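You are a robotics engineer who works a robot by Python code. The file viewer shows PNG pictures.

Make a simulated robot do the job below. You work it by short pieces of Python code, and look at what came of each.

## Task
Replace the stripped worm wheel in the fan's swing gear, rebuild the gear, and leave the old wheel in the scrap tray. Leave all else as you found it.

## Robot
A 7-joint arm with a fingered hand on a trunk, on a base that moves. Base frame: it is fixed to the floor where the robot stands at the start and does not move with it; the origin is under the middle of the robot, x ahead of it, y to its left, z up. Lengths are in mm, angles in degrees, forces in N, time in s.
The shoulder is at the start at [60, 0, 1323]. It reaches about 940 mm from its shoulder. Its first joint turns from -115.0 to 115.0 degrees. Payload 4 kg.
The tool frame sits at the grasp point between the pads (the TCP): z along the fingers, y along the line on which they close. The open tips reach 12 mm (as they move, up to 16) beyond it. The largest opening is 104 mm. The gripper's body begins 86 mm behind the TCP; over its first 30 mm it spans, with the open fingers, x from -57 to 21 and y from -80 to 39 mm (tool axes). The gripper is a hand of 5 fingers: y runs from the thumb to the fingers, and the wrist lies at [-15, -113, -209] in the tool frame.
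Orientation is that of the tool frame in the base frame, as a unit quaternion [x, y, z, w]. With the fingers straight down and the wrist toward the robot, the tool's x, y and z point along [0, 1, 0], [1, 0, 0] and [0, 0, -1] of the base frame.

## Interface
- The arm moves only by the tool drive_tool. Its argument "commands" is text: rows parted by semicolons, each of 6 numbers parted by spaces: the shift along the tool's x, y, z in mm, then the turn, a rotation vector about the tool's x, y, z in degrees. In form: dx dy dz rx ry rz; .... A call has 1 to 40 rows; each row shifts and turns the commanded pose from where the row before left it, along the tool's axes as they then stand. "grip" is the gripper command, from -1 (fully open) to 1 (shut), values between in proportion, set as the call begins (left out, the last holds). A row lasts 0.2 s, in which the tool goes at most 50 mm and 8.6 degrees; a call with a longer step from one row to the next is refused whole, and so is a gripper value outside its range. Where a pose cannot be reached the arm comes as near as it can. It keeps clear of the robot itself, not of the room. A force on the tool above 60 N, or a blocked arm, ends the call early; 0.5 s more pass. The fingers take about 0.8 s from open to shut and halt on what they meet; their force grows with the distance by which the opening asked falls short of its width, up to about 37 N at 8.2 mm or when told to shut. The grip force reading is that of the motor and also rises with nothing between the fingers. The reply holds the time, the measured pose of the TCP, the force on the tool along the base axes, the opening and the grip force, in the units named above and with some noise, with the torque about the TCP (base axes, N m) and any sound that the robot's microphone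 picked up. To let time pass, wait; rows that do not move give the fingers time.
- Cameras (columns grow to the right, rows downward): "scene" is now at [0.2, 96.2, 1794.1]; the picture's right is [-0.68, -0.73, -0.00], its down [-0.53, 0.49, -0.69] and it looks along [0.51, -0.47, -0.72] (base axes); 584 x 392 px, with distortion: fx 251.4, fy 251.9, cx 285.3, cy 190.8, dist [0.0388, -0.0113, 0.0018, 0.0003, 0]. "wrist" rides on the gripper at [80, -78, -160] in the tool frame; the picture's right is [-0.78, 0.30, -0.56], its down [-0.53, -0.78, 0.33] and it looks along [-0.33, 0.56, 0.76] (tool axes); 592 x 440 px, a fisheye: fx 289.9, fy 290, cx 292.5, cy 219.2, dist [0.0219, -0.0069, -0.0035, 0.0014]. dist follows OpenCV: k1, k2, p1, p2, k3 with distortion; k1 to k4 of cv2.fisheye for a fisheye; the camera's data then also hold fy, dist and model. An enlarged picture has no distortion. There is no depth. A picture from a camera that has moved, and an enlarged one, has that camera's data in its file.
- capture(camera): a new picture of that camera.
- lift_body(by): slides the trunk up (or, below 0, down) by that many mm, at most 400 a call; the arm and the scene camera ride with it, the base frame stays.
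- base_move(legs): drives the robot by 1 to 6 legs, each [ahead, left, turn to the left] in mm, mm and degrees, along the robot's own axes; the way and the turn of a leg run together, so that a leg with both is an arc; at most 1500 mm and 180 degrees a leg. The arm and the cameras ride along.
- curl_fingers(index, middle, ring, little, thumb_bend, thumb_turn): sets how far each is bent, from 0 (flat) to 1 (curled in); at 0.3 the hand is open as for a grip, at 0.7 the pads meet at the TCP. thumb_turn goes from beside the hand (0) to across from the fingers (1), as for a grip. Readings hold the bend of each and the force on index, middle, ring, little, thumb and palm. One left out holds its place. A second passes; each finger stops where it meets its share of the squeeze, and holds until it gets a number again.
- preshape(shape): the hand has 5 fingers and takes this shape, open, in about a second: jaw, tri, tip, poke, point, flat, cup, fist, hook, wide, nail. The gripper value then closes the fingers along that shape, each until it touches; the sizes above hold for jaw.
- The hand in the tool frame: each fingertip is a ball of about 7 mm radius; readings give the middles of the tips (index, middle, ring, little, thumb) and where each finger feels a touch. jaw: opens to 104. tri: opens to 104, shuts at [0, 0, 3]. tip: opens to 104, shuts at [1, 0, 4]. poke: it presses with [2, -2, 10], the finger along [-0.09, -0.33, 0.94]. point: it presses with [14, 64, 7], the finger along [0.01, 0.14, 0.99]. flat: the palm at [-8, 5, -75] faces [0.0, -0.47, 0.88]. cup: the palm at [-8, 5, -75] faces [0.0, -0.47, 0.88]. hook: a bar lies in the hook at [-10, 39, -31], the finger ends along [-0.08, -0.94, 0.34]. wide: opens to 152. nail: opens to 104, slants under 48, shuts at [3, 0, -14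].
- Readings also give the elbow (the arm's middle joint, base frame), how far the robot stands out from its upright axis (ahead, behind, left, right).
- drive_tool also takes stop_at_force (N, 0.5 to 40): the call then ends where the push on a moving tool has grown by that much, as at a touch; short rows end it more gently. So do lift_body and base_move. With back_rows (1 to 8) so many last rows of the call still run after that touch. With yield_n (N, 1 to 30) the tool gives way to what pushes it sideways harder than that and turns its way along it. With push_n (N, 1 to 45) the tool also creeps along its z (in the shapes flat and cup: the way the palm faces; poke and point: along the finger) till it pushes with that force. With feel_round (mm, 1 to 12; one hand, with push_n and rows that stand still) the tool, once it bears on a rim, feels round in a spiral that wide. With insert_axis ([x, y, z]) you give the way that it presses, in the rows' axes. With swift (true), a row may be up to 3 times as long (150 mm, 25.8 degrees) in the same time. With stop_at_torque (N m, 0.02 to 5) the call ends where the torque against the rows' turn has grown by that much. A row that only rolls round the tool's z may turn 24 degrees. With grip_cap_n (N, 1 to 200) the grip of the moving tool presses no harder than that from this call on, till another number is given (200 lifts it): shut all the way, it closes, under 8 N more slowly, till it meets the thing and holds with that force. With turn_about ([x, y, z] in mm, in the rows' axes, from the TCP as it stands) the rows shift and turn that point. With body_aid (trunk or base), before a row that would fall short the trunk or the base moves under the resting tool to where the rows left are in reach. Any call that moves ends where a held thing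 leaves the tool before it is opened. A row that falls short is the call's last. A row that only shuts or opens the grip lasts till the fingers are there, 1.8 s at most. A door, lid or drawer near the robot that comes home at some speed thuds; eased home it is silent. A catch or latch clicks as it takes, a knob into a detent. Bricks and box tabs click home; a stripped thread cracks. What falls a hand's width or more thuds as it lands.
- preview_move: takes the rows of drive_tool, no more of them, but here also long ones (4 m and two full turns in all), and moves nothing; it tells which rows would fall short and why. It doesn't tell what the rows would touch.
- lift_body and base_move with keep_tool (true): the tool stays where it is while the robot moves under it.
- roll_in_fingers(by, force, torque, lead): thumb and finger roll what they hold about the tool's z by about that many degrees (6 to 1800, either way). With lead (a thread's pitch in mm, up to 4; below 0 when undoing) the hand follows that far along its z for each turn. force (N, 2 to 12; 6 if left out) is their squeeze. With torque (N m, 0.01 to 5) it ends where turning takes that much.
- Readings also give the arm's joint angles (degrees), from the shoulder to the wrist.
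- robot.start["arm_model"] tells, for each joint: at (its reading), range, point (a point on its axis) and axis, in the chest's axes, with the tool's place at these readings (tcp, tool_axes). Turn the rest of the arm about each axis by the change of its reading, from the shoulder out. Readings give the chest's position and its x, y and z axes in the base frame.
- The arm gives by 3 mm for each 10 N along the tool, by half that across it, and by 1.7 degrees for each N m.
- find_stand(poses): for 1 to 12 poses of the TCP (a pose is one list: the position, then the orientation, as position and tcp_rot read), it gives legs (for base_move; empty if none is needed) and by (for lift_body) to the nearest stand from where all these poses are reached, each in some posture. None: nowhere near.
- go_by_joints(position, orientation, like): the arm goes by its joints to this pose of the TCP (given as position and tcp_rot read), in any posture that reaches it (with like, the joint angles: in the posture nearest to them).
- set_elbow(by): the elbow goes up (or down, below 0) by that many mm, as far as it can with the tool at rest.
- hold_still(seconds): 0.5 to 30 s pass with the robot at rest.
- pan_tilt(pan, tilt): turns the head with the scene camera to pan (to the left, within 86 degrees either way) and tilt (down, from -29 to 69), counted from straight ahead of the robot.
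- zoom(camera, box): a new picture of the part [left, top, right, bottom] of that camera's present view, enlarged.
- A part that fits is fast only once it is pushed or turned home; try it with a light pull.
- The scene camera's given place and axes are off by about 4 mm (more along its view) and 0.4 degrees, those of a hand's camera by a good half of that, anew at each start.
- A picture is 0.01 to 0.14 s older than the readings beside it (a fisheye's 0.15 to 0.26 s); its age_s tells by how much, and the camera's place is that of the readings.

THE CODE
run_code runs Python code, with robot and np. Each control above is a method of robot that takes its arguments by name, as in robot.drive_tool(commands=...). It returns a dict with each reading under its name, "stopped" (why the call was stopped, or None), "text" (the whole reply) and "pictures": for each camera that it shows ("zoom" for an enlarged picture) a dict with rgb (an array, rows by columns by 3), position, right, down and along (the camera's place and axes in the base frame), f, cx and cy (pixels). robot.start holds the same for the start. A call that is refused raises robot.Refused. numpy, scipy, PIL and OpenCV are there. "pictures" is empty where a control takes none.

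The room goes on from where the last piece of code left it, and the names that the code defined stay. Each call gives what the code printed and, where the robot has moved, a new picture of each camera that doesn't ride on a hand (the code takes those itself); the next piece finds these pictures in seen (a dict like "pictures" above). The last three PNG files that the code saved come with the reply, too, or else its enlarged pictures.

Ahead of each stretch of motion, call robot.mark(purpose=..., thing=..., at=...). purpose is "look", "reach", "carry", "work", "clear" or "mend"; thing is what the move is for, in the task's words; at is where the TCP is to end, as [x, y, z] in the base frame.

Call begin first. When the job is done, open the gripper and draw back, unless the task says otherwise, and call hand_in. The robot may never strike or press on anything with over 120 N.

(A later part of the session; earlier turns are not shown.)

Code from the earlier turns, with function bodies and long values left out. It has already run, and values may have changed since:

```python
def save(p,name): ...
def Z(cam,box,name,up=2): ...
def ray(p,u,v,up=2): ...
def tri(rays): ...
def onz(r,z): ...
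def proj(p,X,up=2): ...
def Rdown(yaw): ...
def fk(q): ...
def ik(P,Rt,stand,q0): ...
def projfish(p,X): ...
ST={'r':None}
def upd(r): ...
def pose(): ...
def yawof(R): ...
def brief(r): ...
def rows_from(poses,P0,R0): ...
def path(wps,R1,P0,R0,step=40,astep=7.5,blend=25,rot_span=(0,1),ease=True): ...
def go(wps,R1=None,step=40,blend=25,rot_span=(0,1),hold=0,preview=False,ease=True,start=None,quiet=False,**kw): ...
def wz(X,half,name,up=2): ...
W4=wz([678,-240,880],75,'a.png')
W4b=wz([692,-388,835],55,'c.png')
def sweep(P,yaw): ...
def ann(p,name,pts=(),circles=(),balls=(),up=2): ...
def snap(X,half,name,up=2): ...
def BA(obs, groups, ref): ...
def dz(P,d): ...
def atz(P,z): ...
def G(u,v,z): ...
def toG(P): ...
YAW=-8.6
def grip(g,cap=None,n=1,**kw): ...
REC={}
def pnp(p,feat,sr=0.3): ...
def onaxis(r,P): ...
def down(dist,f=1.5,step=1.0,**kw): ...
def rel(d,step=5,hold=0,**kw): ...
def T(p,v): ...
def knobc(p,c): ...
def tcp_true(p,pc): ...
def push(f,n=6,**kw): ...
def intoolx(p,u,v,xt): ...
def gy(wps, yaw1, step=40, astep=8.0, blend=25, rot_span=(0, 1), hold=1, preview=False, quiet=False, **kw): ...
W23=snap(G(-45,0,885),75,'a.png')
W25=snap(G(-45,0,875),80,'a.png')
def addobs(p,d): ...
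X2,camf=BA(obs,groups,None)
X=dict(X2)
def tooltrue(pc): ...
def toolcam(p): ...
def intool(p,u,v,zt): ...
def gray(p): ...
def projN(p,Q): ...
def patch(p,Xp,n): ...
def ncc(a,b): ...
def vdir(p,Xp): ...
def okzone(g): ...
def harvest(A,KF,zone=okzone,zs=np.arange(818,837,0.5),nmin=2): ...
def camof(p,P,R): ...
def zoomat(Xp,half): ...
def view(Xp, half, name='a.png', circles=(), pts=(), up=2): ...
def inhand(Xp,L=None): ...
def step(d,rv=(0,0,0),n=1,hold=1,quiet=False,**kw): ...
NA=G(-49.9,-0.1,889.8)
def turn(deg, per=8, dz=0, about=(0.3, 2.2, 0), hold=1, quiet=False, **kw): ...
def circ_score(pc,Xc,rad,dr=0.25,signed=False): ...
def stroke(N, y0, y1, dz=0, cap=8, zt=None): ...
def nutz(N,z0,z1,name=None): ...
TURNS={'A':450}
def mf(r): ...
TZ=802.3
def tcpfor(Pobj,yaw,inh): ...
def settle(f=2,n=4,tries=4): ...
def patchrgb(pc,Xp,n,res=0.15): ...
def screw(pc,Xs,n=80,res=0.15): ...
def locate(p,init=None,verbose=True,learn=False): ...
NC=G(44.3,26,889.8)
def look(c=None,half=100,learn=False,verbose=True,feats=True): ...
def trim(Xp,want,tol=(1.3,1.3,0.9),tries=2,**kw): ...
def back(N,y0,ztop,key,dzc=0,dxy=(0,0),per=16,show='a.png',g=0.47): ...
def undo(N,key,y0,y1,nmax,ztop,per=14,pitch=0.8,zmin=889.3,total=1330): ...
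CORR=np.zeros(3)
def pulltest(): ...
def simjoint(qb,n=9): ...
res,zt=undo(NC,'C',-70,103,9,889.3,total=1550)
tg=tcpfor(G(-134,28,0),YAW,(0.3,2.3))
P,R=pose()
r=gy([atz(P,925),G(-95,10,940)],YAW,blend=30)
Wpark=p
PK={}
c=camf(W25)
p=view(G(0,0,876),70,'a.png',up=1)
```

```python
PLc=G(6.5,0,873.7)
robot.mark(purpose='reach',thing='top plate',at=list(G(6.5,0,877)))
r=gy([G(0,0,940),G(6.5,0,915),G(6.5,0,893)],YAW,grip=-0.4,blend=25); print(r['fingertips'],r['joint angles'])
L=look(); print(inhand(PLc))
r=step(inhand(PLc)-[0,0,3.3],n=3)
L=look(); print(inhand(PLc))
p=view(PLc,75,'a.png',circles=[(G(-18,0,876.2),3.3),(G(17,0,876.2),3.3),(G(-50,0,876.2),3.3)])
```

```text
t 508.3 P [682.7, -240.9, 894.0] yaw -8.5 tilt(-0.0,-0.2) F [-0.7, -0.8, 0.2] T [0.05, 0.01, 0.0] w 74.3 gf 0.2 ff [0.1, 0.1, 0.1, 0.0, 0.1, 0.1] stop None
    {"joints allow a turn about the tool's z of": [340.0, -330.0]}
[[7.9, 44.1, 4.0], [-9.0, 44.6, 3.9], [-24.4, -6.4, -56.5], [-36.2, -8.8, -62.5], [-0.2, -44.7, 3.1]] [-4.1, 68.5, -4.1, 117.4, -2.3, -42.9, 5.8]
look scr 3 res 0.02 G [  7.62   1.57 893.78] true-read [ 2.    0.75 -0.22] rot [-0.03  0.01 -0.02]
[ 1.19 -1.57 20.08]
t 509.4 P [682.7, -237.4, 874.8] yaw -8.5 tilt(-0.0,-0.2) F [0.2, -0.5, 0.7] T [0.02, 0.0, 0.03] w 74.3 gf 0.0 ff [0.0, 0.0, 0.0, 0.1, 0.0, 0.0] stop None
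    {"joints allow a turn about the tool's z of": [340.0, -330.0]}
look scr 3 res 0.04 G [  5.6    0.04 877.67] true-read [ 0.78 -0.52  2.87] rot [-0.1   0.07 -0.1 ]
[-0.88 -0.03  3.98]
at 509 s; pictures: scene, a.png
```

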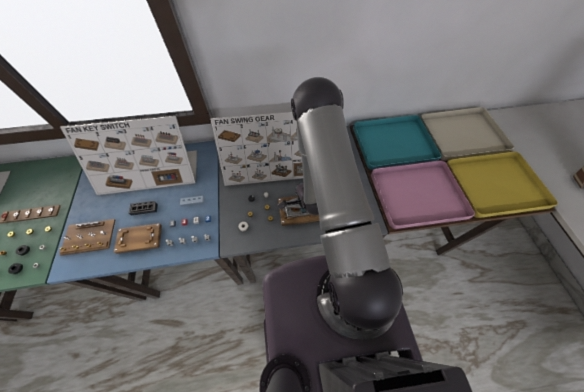

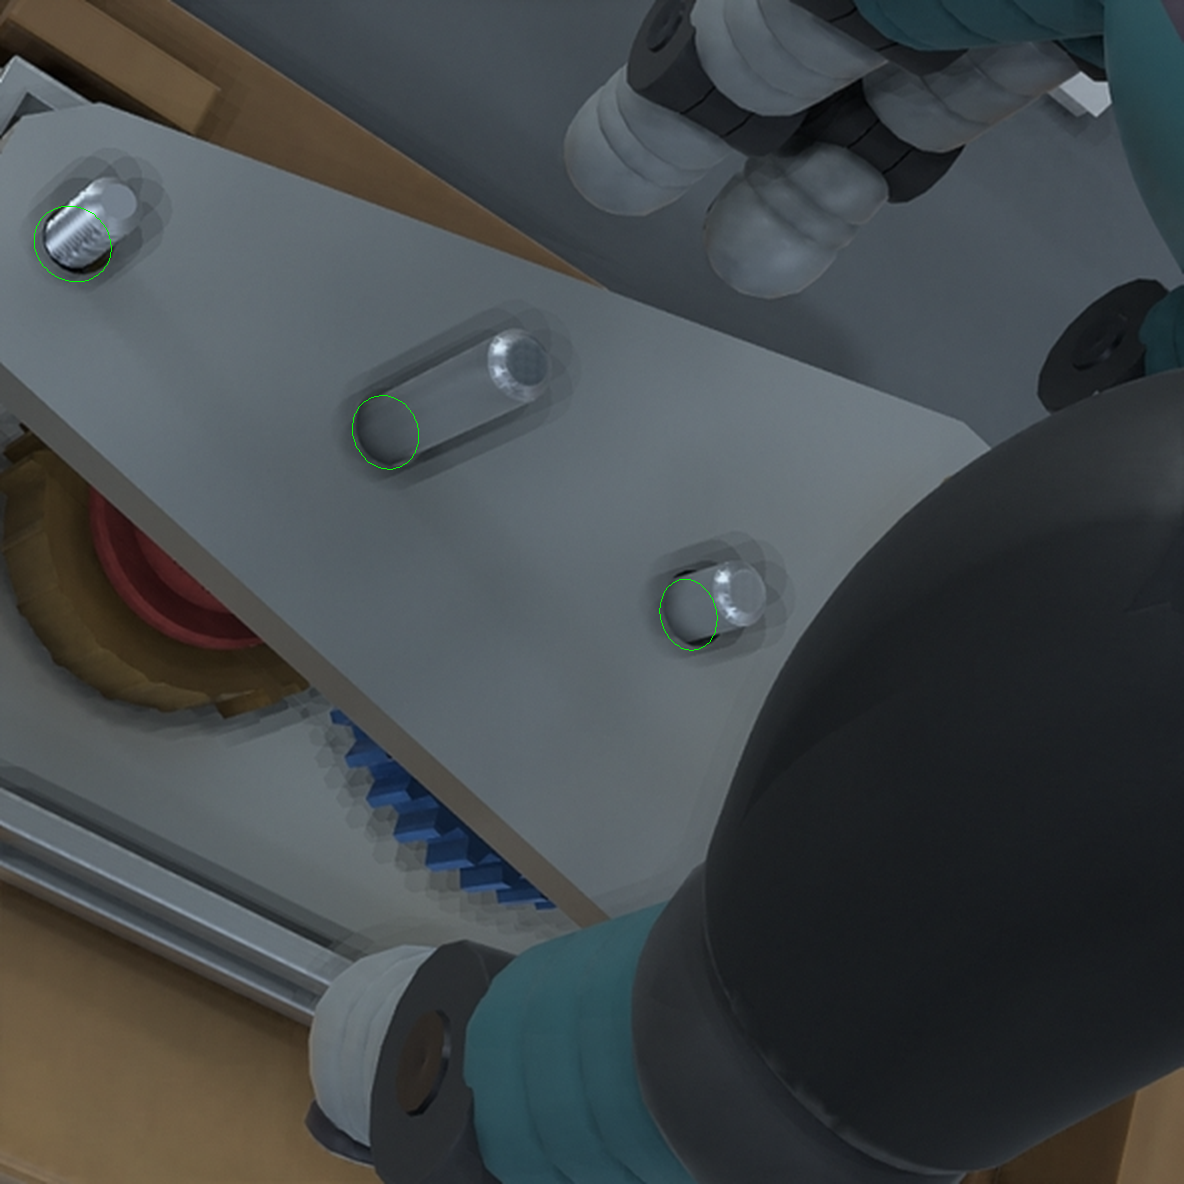

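```python
r=grip(1,cap=10,n=3); print(r['fingertips'])
L=look(); REC['plate_seat']=(pose(),L['Pt'],L['Rt'])
p=view(PLc,75,'a.png',circles=[(G(-18,0,876.2),3.3),(G(17,0,876.2),3.3),(G(-50,0,876.2),3.3)]); Wpl0=p
```

```text
t 511.7 P [682.9, -237.3, 875.0] yaw -8.5 tilt(-0.0,-0.2) F [0.8, 0.2, 0.3] T [0.02, 0.02, 0.02] w 46.7 gf 10.5 ff [4.6, 4.6, 0.0, 0.0, 8.3, 0.1] stop None
    {'mean force': [0.45, 0.21, -0.16], 'touch': [[6.4, 24.2, 3.8], [-9.3, 28.2, 3.6], None, None, [-0.8, -26.7, 2.9]], "joints allow a turn about the tool's z of": [340.0, -330.0]}
   tips [8.5, 28.6, 3.6] [0.2, -31.2, 2.9]
[[8.5, 28.6, 3.6], [-9.0, 33.5, 3.9], [-24.4, -7.6, -61.1], [-36.1, -8.0, -66.9], [0.2, -31.2, 2.9]]
look scr 3 res 0.01 G [  5.18   0.06 875.47] true-read [ 0.67 -0.21  0.47] rot [-0.05  0.05 -0.05]
at 512 s; pictures: scene, a.png
```

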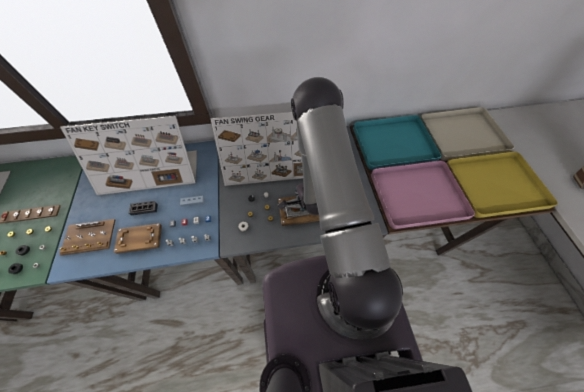

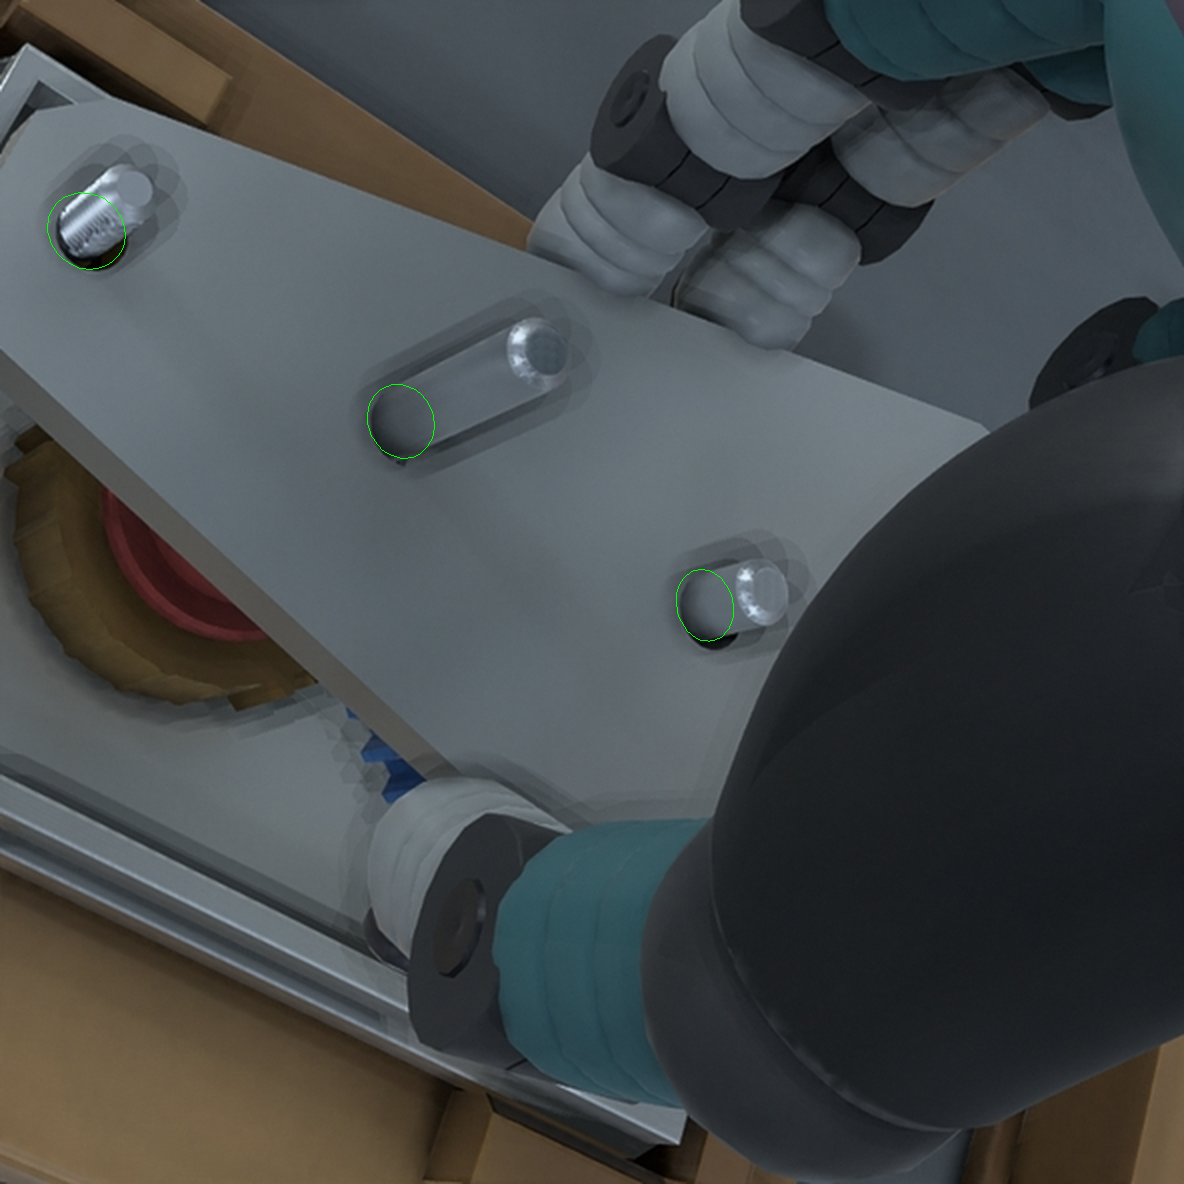

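```python
robot.mark(purpose='carry',thing='top plate',at=list(G(-166,5,822)))
r=step([0,0,-14],n=7,hold=0)
if 'touch' in r and r['contact_force'][2]>-4:
    r=step([0,0,-26],n=8,hold=3)
L=look()
p=view(G(0,0,880),85,'a.png'); Wpl1=p
```

```text
t 513.6 P [682.0, -237.8, 889.7] yaw -8.5 tilt(-0.0,-0.2) F [0.8, 0.3, -0.8] T [0.0, 0.02, -0.01] w 45.7 gf 9.8 ff [4.9, 5.0, 0.0, 0.1, 9.0, 0.1] stop None
    {'touch': [[8.0, 24.0, 3.9], [-10.2, 28.0, 4.2], None, None, [-1.3, -24.7, 2.8]], "joints allow a turn about the tool's z of": [340.0, -330.0]}
t 515.8 P [682.6, -238.8, 916.6] yaw -8.6 tilt(-0.0,-0.2) F [0.3, -0.1, -0.9] T [-0.02, -0.02, 0.0] w 45.7 gf 10.2 ff [4.3, 4.7, 0.0, 0.0, 9.4, 0.1] stop None
    {'mean force': [0.19, 0.17, -0.78], 'touch': [[6.7, 23.8, 4.2], [-10.3, 28.3, 3.8], None, None, [-1.5, -24.4, 3.4]], "joints allow a turn about the tool's z of": [340.0, -340.0]}
look scr 3 res 0.03 G [  5.28  -0.33 914.86] true-read [ 0.58  1.25 -1.74] rot [-0.08  0.08 -0.01]
at 516 s; pictures: scene, a.png
```

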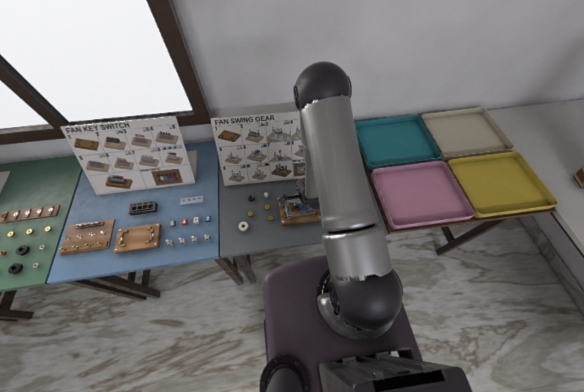

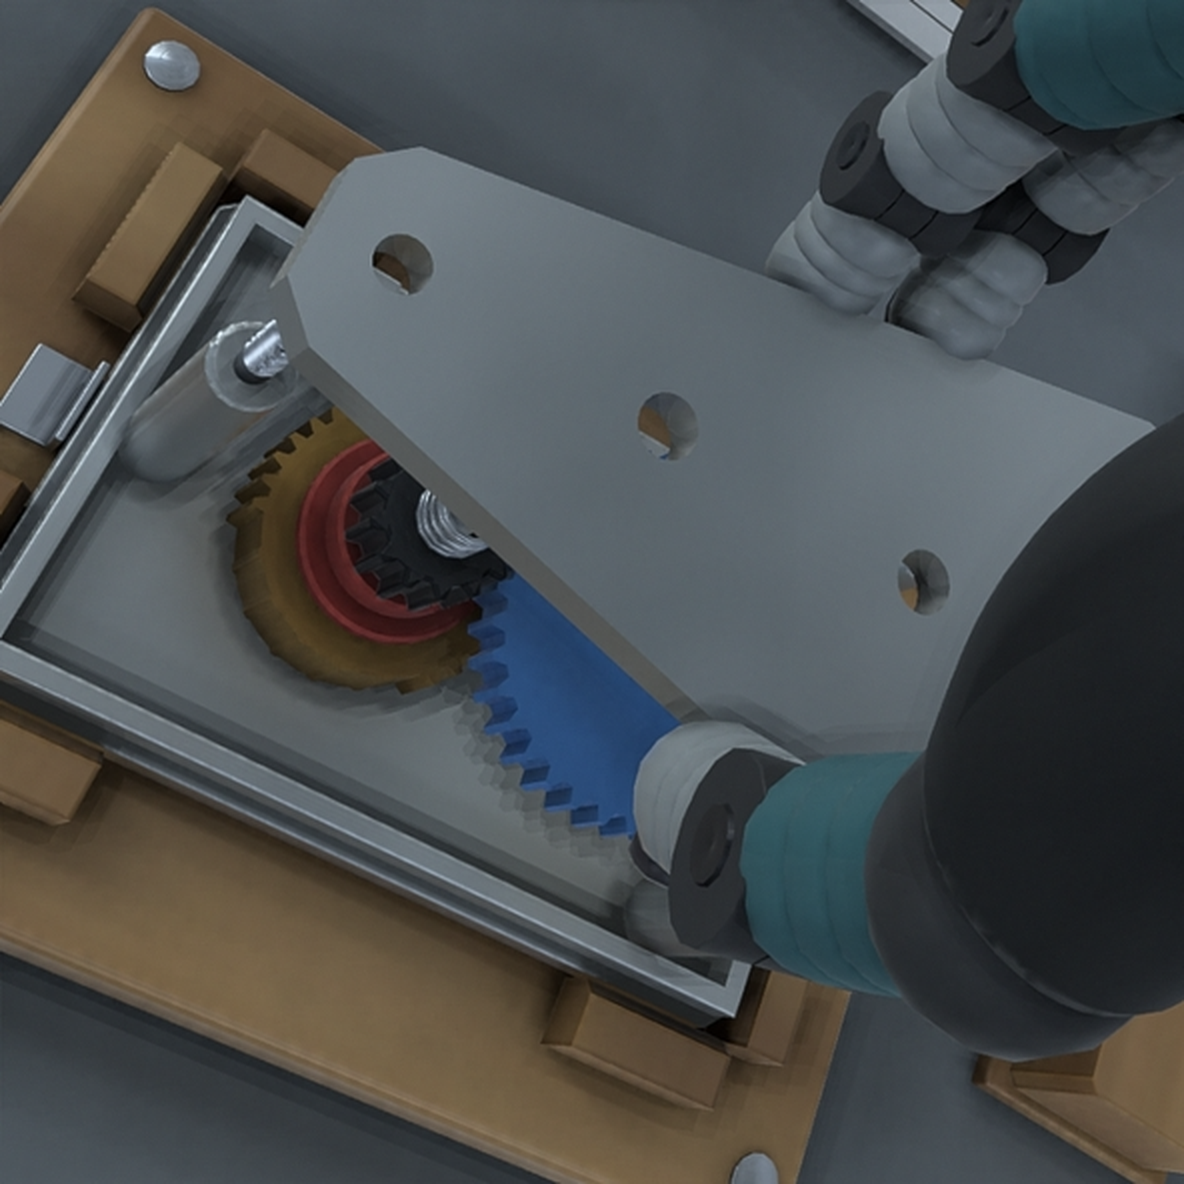

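```python
P,R=pose(); tg=G(5.2-174.5,4,0)-[0.7,0.5,0]
r=gy([atz(P,935),atz(tg,935),atz(tg,824)],YAW,blend=35,hold=2)
r=down(12,f=1.8,step=0.8)
r=upd(robot.hold_still(seconds=0.5)); brief(r)
ST['L']=None; p=view(pose()[0],85,'a.png',up=1)
```

```text
t 518.4 P [711.8, -65.2, 825.7] yaw -8.6 tilt(-0.0,-0.2) F [-0.2, -0.3, -0.9] T [0.01, 0.0, -0.01] w 45.7 gf 9.5 ff [4.3, 4.5, 0.1, 0.1, 9.3, 0.0] stop None
    {'mean force': [-0.51, -0.02, -1.29], 'touch': [[7.5, 23.9, 4.1], [-10.5, 27.8, 3.6], None, None, [-1.4, -25.0, 2.6]], "joints allow a turn about the tool's z of": [310.0, -360.0]}
t 520.5 P [713.1, -65.3, 819.1] yaw -8.6 tilt(-0.1,-0.2) F [0.4, -0.3, 0.8] T [-0.01, 0.02, -0.02] w 45.7 gf 10.1 ff [4.5, 4.9, 0.0, 0.0, 9.3, 0.1] stop stopped in row 8: the force on the tool changed by as much as was asked; the commanded pose now lies on the row's line, as far along as the tool got
    {'touch': [[6.9, 24.4, 4.2], [-10.0, 28.5, 3.9], None, None, [-1.0, -25.3, 2.8]], "joints allow a turn about the tool's z of": [310.0, -360.0], 'stopped in row 8': "the force on the tool changed by as much as was asked; the commanded pose now lies on the row's line, as far along as the tool got"}
t 521.1 P [713.0, -65.2, 819.2] yaw -8.5 tilt(-0.0,-0.2) F [0.4, 0.0, -0.3] T [0.0, -0.01, 0.0] w 45.7 gf 9.7 ff [4.5, 5.1, 0.0, 0.0, 9.3, 0.1] stop None
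    {'mean force': [0.34, 0.01, 0.2], 'touch': [[6.7, 23.5, 4.6], [-10.0, 27.6, 4.0], None, None, [-1.2, -25.6, 2.9]]}
at 521 s; pictures: scene, a.png
```

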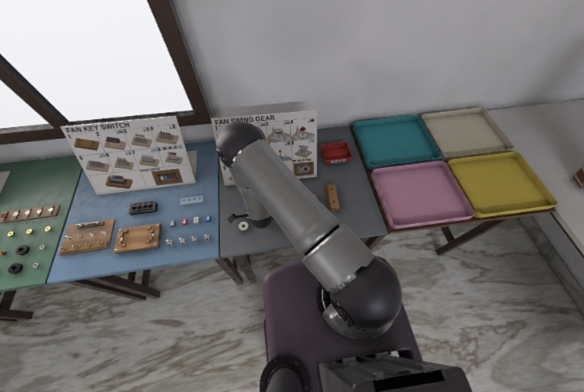

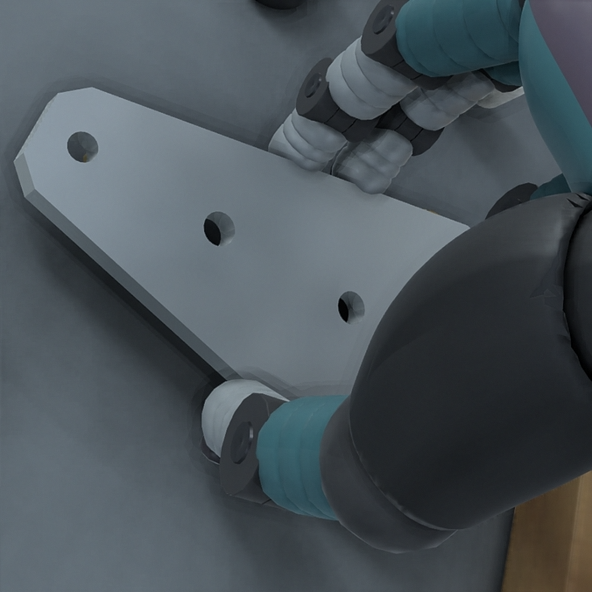

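```python
REC['plate_park']=pose()
robot.mark(purpose='clear',thing='top plate',at=list(pose()[0]+[0,0,40]))
r=grip(-0.28); ST['L']=None; REC['plate_pic']=view(pose()[0],85,'b.png',up=1)
P,R=pose()
robot.mark(purpose='reach',thing='spring',at=list(G(-18,0,872)))
r=gy([atz(P,900),G(-70,0,935),G(-10,0,935)],YAW,blend=35,hold=3)
L=look(); p=view(G(-5,0,850),65,'a.png'); Wo1=p
```

```text
t 522.6 P [712.9, -65.2, 819.1] yaw -8.6 tilt(-0.0,-0.2) F [0.5, -0.5, -0.1] T [0.03, 0.05, 0.02] w 68.8 gf 0.0 ff [0.0, 0.0, 0.0, 0.0, 0.1, 0.0] stop None
    {'mean force': [0.18, -0.2, -0.02], "joints allow a turn about the tool's z of": [310.0, -360.0]}
   tips [9.3, 41.2, 4.3] [-0.3, -41.9, 3.6]
t 525.0 P [685.3, -222.3, 935.8] yaw -8.6 tilt(0.2,0.3) F [0.0, -0.4, 0.0] T [0.03, 0.02, -0.01] w 68.8 gf 0.0 ff [0.1, 0.0, 0.0, 0.0, 0.0, 0.0] stop None
    {'mean force': [0.18, -0.23, -0.1], "joints allow a turn about the tool's z of": [50.0, -340.0]}
look scr 3 res 0.03 G [-10.19   1.28 934.9 ] true-read [ 1.75 -0.19 -0.9 ] rot [-0.12  0.07  0.03]
at 525 s; pictures: scene, b.png, a.png
```

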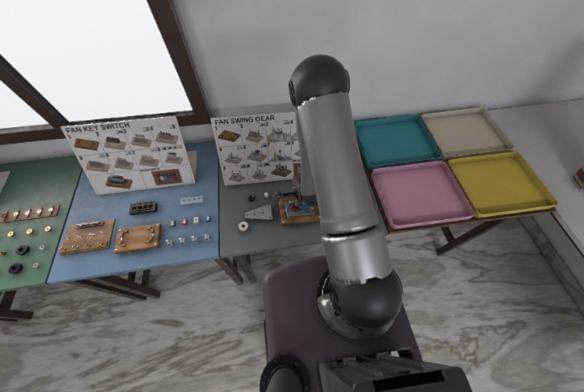

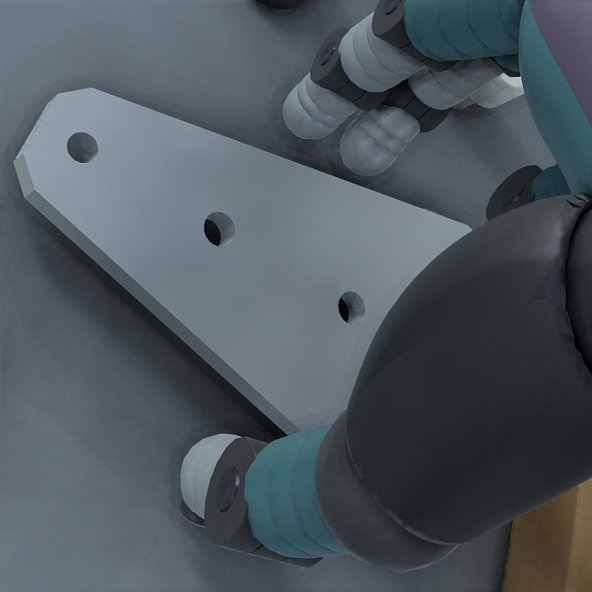

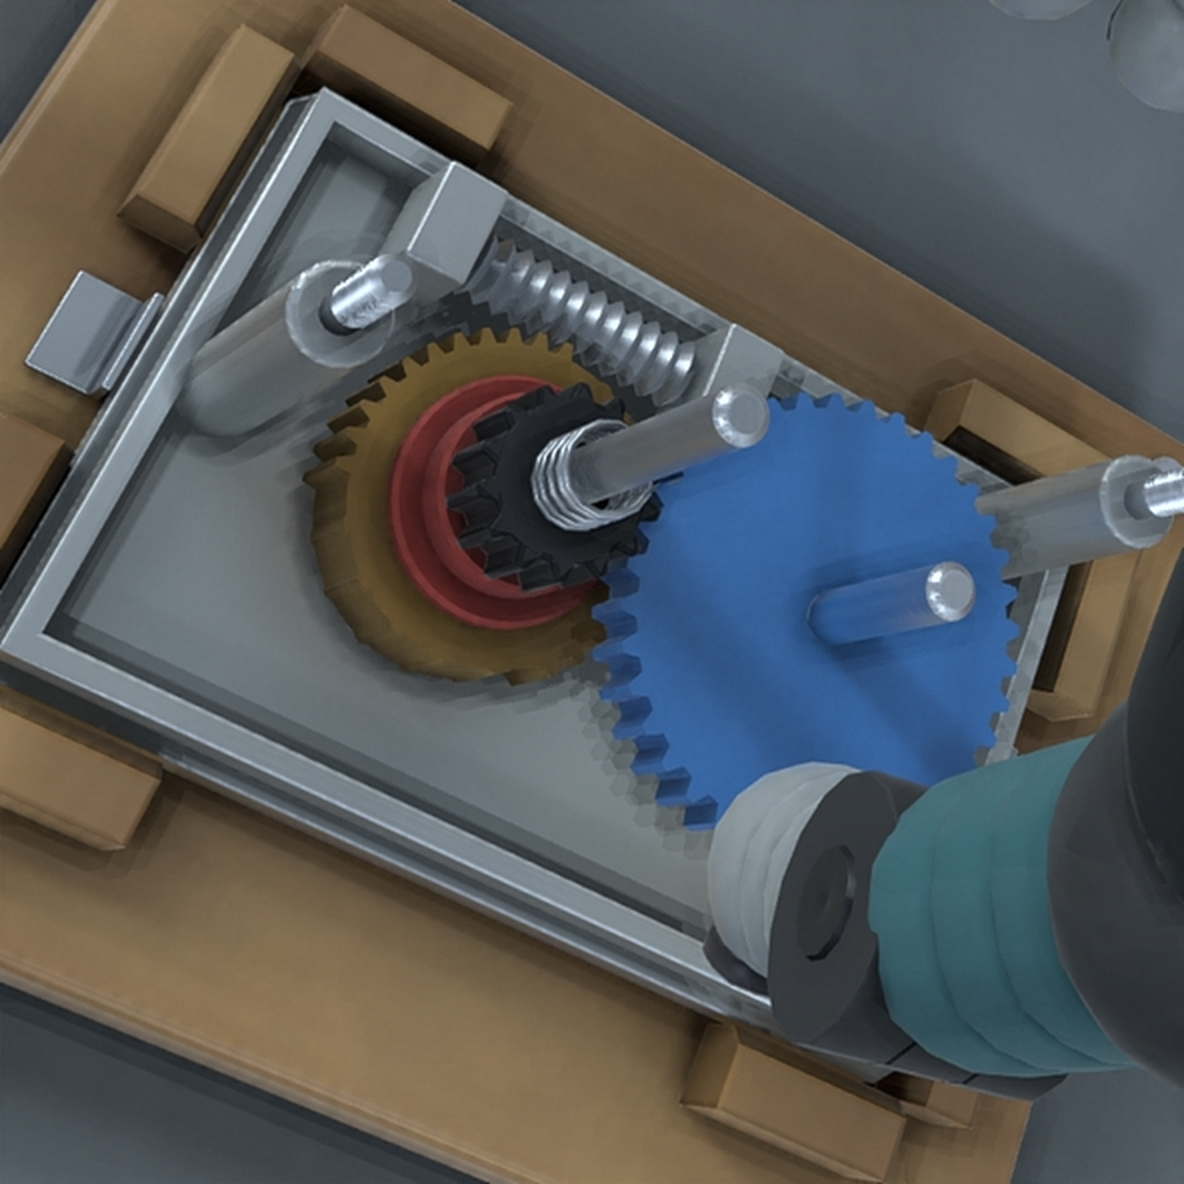

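```python
c=Wo1['c']; SP=G(-18,-0.2,0); GE=G(17.2,-0.2,0)
print('spindle top',onaxis(ray(c,741,415),SP),'gear shaft top',onaxis(ray(c,952,592),GE),'gear face',onaxis(ray(c,833,615),GE))
print('spring top',onaxis(ray(c,607,470),SP),'studA',onaxis(ray(c,392,278),NA),'shoulder',onaxis(ray(c,342,314),NA))
circ=[(atz(SP,871),5.6),(atz(SP,861.5),5.6),(atz(SP,861.5),11.3),(atz(SP,848),13.5),(atz(SP,841),20.3),(atz(SP,830),20.3),(atz(GE,861),26.3),(atz(GE,855),26.3),(atz(GE,861),3),(atz(SP,898),3)]
p=view(G(-15,0,855),42,'a.png',circles=circ); Wo2=p
Z('scene',[272,185,326,221],'b.png',up=2)
```

```text
spindle top (np.float64(899.8331148049537), np.float64(0.0066005618204222636)) gear shaft top (np.float64(884.5774441453771), np.float64(0.4931633779004685)) gear face (np.float64(859.0079465114446), np.float64(0.8141785856239403))
spring top (np.float64(868.6520009861358), np.float64(0.36408822050637013)) studA (np.float64(885.8833245996684), np.float64(0.5038870091139135)) shoulder (np.float64(870.668084017809), np.float64(0.21515028928188445))
at 525 s; pictures: a.png, b.png
```

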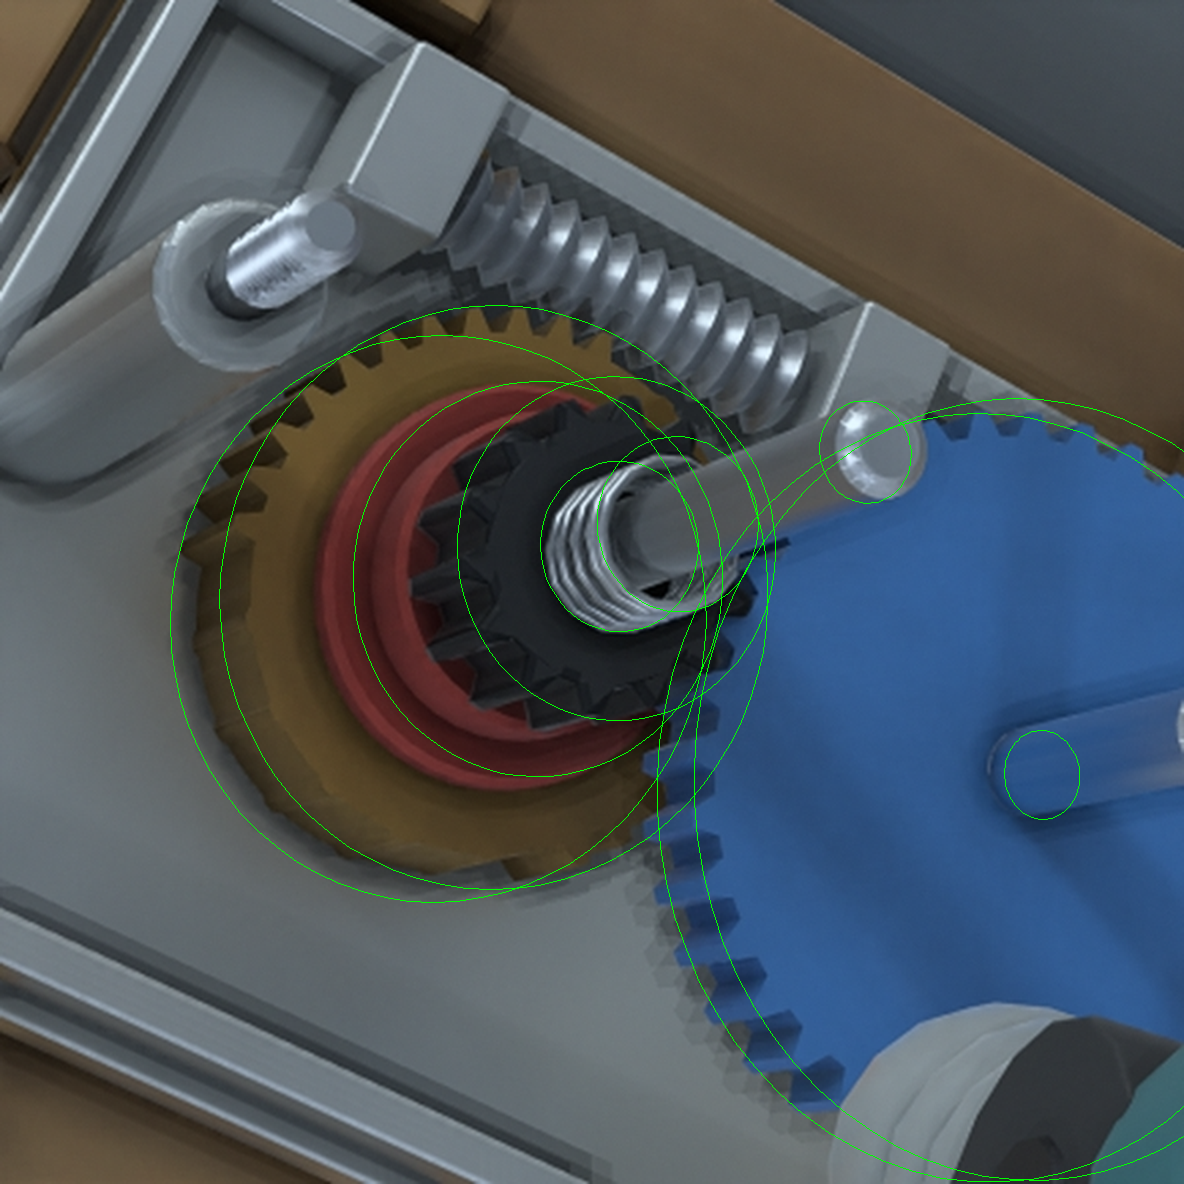

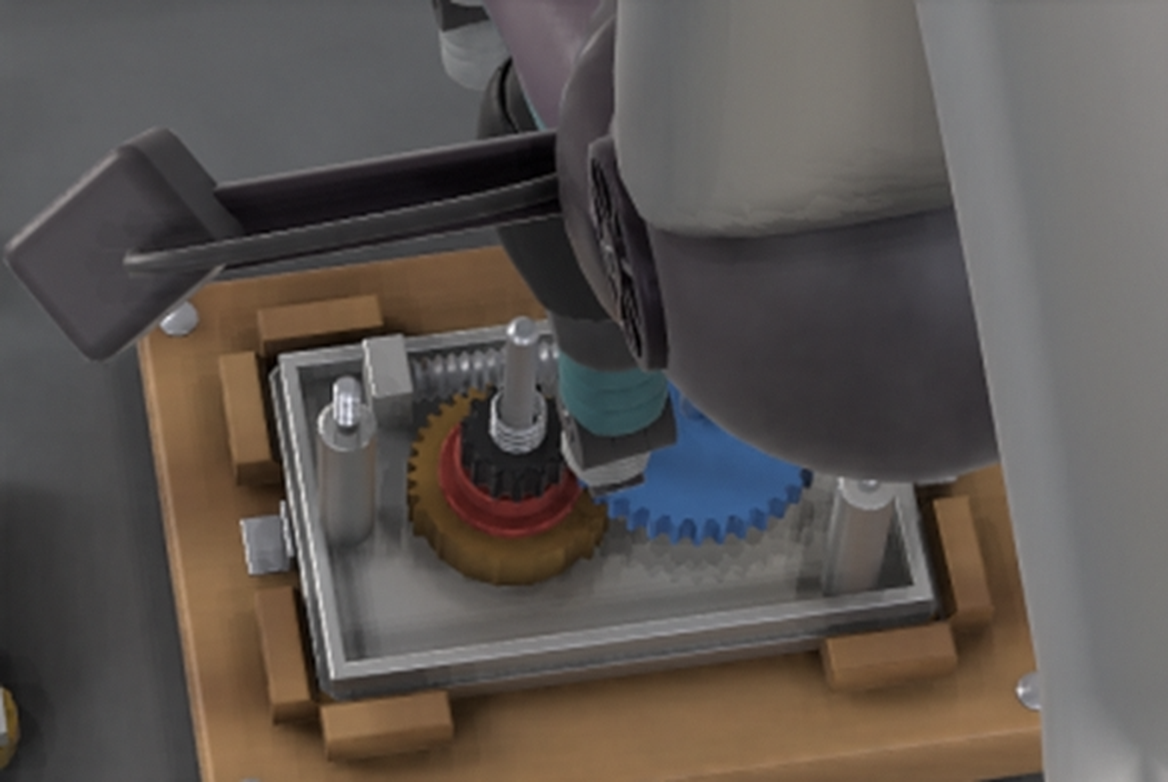

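```python
c2=Wo2['c']; c25=camf(W25); c23=camf(W23); c1=Wo1['c']
for a,b in (((420,43),(440,320)),((508,95),(490,316)),((440,240),(506,415)),((345,185),(458,419))):
    x,e=tri([ray(c2,*a),ray(c25,*b)]); print(toG(x),e)
for a,b in (((452,162),(373,349)),((508,193),(430,342)),((461,287),(456,437)),((401,252),(402,449))):
    x,e=tri([ray(c1,*a),ray(c23,*b)]); print(toG(x),e)
print('right block',[toG(onz(ray(c2,*uv),844)) for uv in ((871,300),(950,346))])
c=camf(W4b); print('stand',[toG(onz(ray(c,*uv),827.9)).round(1) for uv in ((668,102),(858,250),(263,890),(495,1037))])
print('hole r',[np.linalg.norm(onz(ray(c,*uv),827.9)-X['h1']).round(1) for uv in ((465,733),(524,733),(494,698),(494,768))],[np.linalg.norm(onz(ray(c,*uv),827.9)-X['h2']).round(1) for uv in ((665,322),(717,326))])
Z('scene',[225,130,275,165],'a.png',up=2)
```

```text
[-42.01  31.35 843.53] [0.14, 0.14]
[-34.42  31.34 843.14] [0.04, 0.04]
[-34.02  19.16 841.85] [0.43, 0.43]
[-42.11  19.01 843.41] [0.11, 0.11]
[-41.71  32.16 841.47] [0.14, 0.14]
[-34.62  31.36 843.46] [0.01, 0.01]
[-34.38  18.81 842.98] [0.09, 0.09]
[-42.43  18.84 843.46] [0.15, 0.15]
right block [array([ -2.32,  31.27, 844.  ]), array([  5.11,  31.25, 844.  ])]
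stand [array([139.3,  94.2, 827.9]), array([173.4,  90.7, 827.9]), array([130.2, -20. , 827.9]), array([163. , -23.1, 827.9])]
hole r [np.float64(3.9), np.float64(3.9), np.float64(4.1), np.float64(3.9)] [np.float64(3.8), np.float64(4.1)]
at 525 s; pictures: a.png
```

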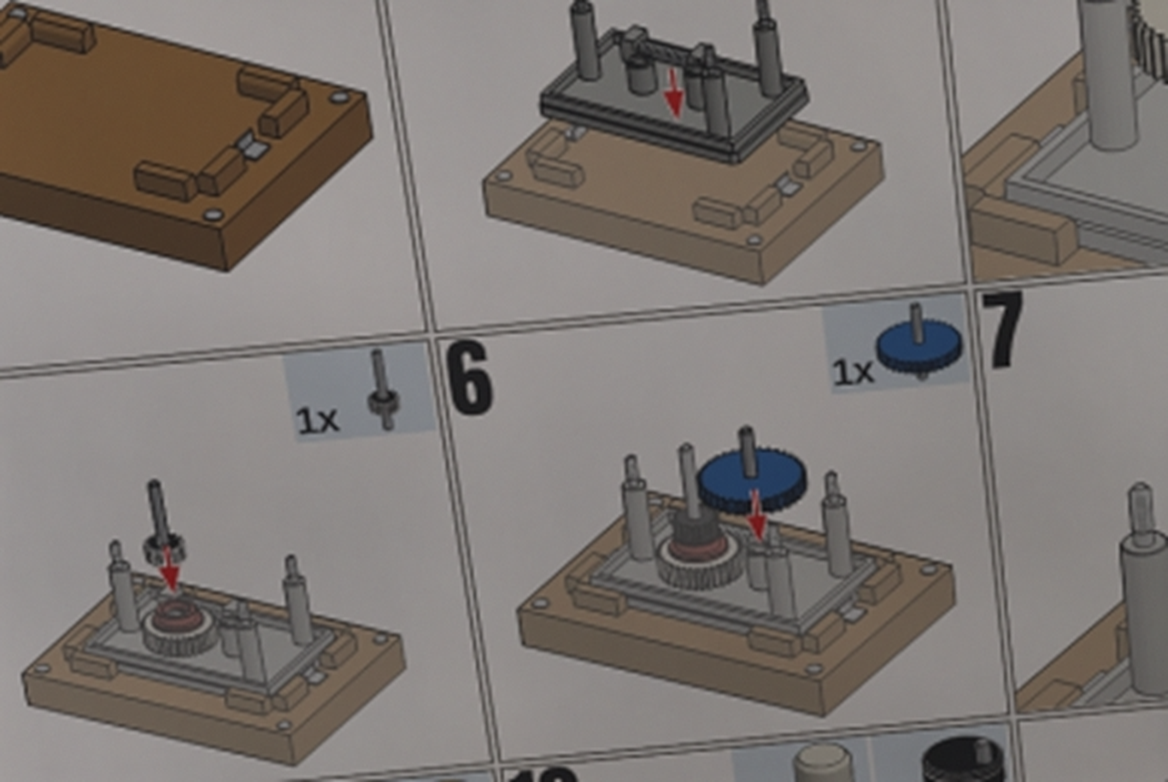

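```python
def step(d,rv=(0,0,0),n=1,hold=3,quiet=False,**kw):
    row='%.3f %.3f %.3f %.3f %.3f %.3f'%tuple(np.r_[d,rv]/n)
    r=upd(robot.drive_tool(commands='; '.join([row]*n+['0 0 0 0 0 0']*hold),**kw))
    if not quiet: brief(r)
    return r
def off(): return ST['L']['Pt']-ST['L']['P']
GEc=atz(GE,857.8)
robot.mark(purpose='reach',thing='blue gear',at=list(atz(GE,861)))
tg=tcpfor(GEc,YAW,(0,0.7))-[1,0,0]
r=gy([atz(tg,925),atz(tg,874)],YAW,step=25,hold=3)
L=look(); print(inhand(GEc))
r=step(inhand(GEc)-[0,0.7,3.5],n=3)
L=look(); print(inhand(GEc))
p=view(GEc,65,'a.png',circles=[(atz(GE,860.5),25.8),(atz(GE,855),25.8),(atz(GE,884),3)])
```

```text
t 526.5 P [680.6, -251.2, 872.7] yaw -8.5 tilt(-0.2,-0.3) F [0.8, 0.0, 1.2] T [0.02, 0.01, -0.01] w 68.8 gf 0.1 ff [0.1, 0.0, 0.1, 0.1, 0.1, 0.0] stop None
    {'mean force': [0.16, 0.23, -0.21], "joints allow a turn about the tool's z of": [340.0, -330.0]}
look scr 3 res 0.02 G [ 18.94  -0.83 872.65] true-read [ 0.05  0.21 -0.05] rot [-0.03  0.03 -0.07]
[ 1.84  0.67 14.84]
t 527.8 P [679.0, -249.3, 861.0] yaw -8.5 tilt(-0.1,-0.2) F [0.1, -0.6, 0.5] T [-0.03, 0.02, 0.0] w 68.8 gf 0.1 ff [0.0, 0.0, 0.1, 0.1, 0.1, 0.0] stop None
    {'mean force': [0.02, 0.09, -0.27], "joints allow a turn about the tool's z of": [340.0, -330.0]}
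look scr 3 res 0.04 G [ 16.45  -0.86 860.24] true-read [ 1.99  0.78 -0.76] rot [-0.06  0.05 -0.08]
[-0.74  0.66  2.44]
at 528 s; pictures: scene, a.png
```

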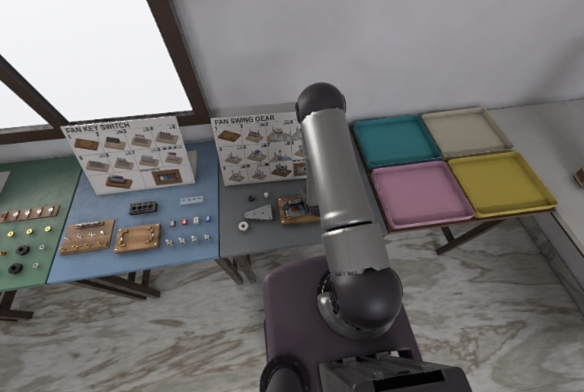

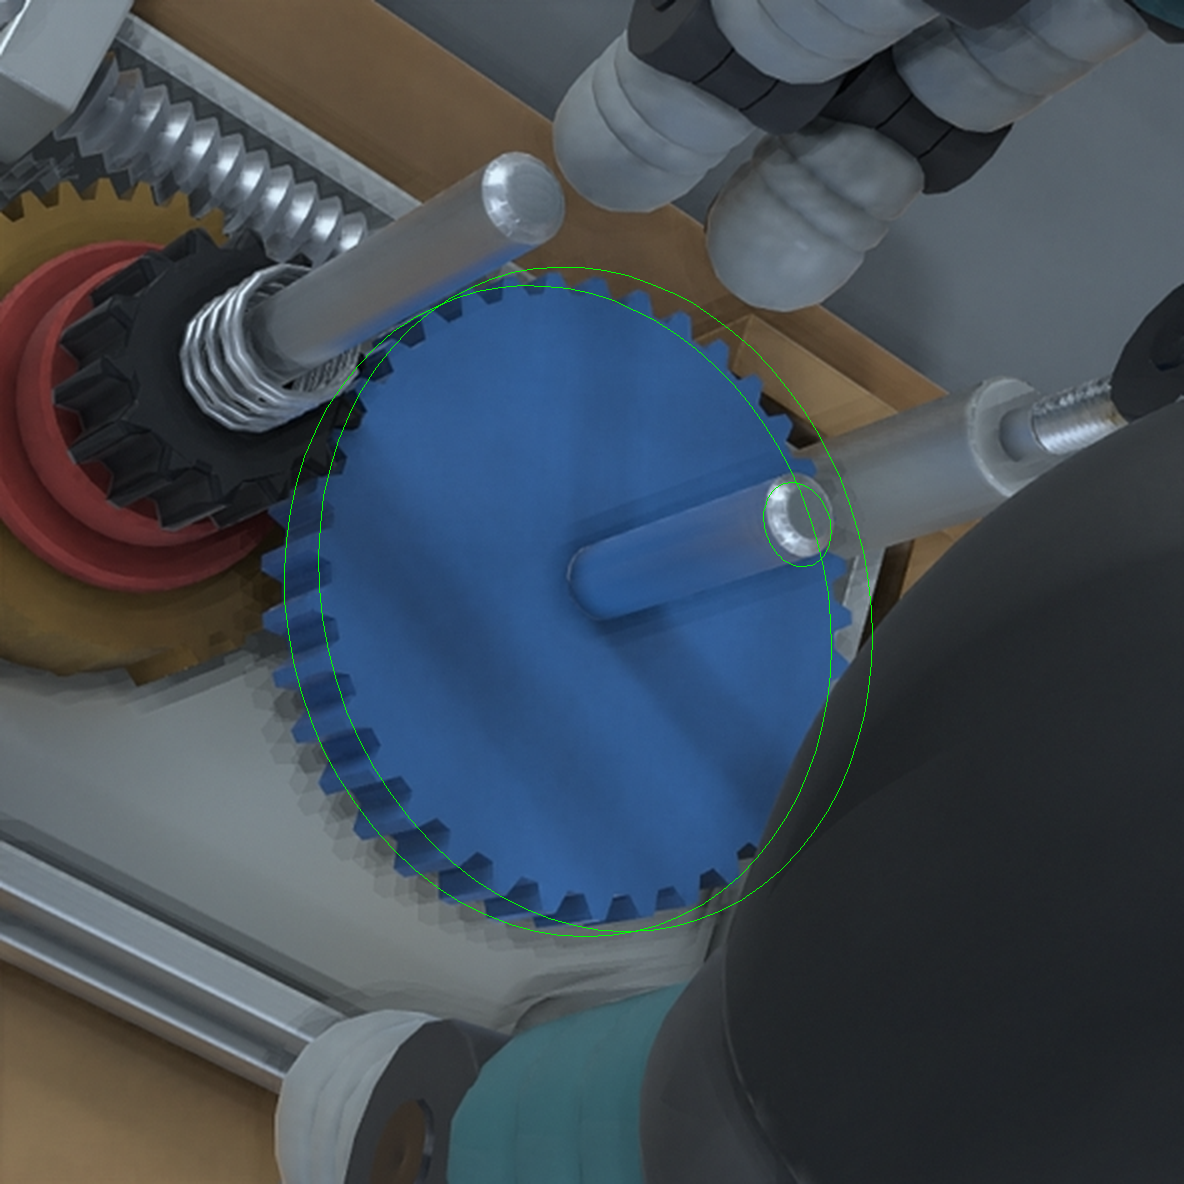

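```python
GEc=atz(GE,855.2)
r=step([-0.4,0,1.4],hold=1)
r=grip(1,cap=8,n=2); print(r['fingertips'])
L=look(); print(inhand(GEc)); REC['gear_seat']=(pose(),L['Pt'],L['Rt'])
Wg0=view(GEc,65,'b.png',up=1)
robot.mark(purpose='carry',thing='blue gear',at=list(atz(X['h1'],835)))
if 'touch' in r and sum(t is not None for t in r['touch'])==3:
    r=step([0,0,-12],n=5,hold=0)
    if r['contact_force'][2]>-3 and 'touch' in r: r=step([0,0,-30],n=6,hold=3)
L=look(); Wg1=view(atz(GE,875),65,'a.png')
```

```text
t 528.4 P [678.3, -249.0, 860.5] yaw -8.5 tilt(-0.1,-0.2) F [-0.4, 0.2, 0.2] T [-0.01, 0.02, 0.01] w 68.8 gf 0.0 ff [0.0, 0.0, 0.1, 0.0, 0.1, 0.0] stop None
    {"joints allow a turn about the tool's z of": [340.0, -330.0]}
t 530.5 P [679.7, -249.2, 858.9] yaw -8.5 tilt(-0.1,-0.2) F [2.4, -0.3, 0.3] T [-0.02, -0.03, 0.0] w 43.6 gf 8.2 ff [4.8, 3.8, 0.1, 0.0, 6.7, 0.0] stop None
    {'mean force': [0.82, -0.22, 0.39], 'touch': [[7.2, 23.7, 3.5], [-6.8, 24.8, 4.1], None, None, [1.0, -23.6, 3.7]], "joints allow a turn about the tool's z of": [340.0, -330.0]}
   tips [9.5, 27.7, 4.0] [-0.1, -29.1, 2.9]
[[9.5, 27.7, 4.0], [-8.3, 30.2, 2.6], [-25.0, -6.7, -60.0], [-36.6, -6.7, -66.0], [-0.1, -29.1, 2.9]]
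look scr 3 res 0.03 G [ 16.68  -0.74 858.88] true-read [ 1.37  0.44 -0.02] rot [-0.03  0.02 -0.05]
[-0.51  0.55  3.68]
t 531.9 P [680.2, -248.7, 872.1] yaw -8.5 tilt(-0.1,-0.2) F [0.5, 0.4, -0.6] T [0.0, -0.03, -0.03] w 44.0 gf 7.8 ff [4.6, 3.5, 0.0, 0.0, 6.4, 0.1] stop None
    {'touch': [[6.6, 24.8, 4.1], [-7.2, 25.0, 4.6], None, None, [-0.7, -22.2, 3.2]], "joints allow a turn about the tool's z of": [340.0, -330.0]}
t 533.9 P [679.9, -248.5, 901.2] yaw -8.5 tilt(-0.2,-0.3) F [0.0, 0.3, -0.5] T [0.01, 0.0, 0.02] w 44.2 gf 7.3 ff [3.9, 3.0, 0.1, 0.0, 6.9, 0.0] stop None
    {'mean force': [0.01, 0.11, 0.01], 'touch': [[6.6, 24.7, 3.3], [-6.5, 25.4, 3.1], None, None, [-0.2, -24.3, 1.5]], "joints allow a turn about the tool's z of": [340.0, -330.0]}
look scr 3 res 0.03 G [ 16.16  -0.92 901.22] true-read [1.08 0.28 0.02] rot [-0.03  0.02 -0.08]
at 534 s; pictures: scene, b.png, a.png
```

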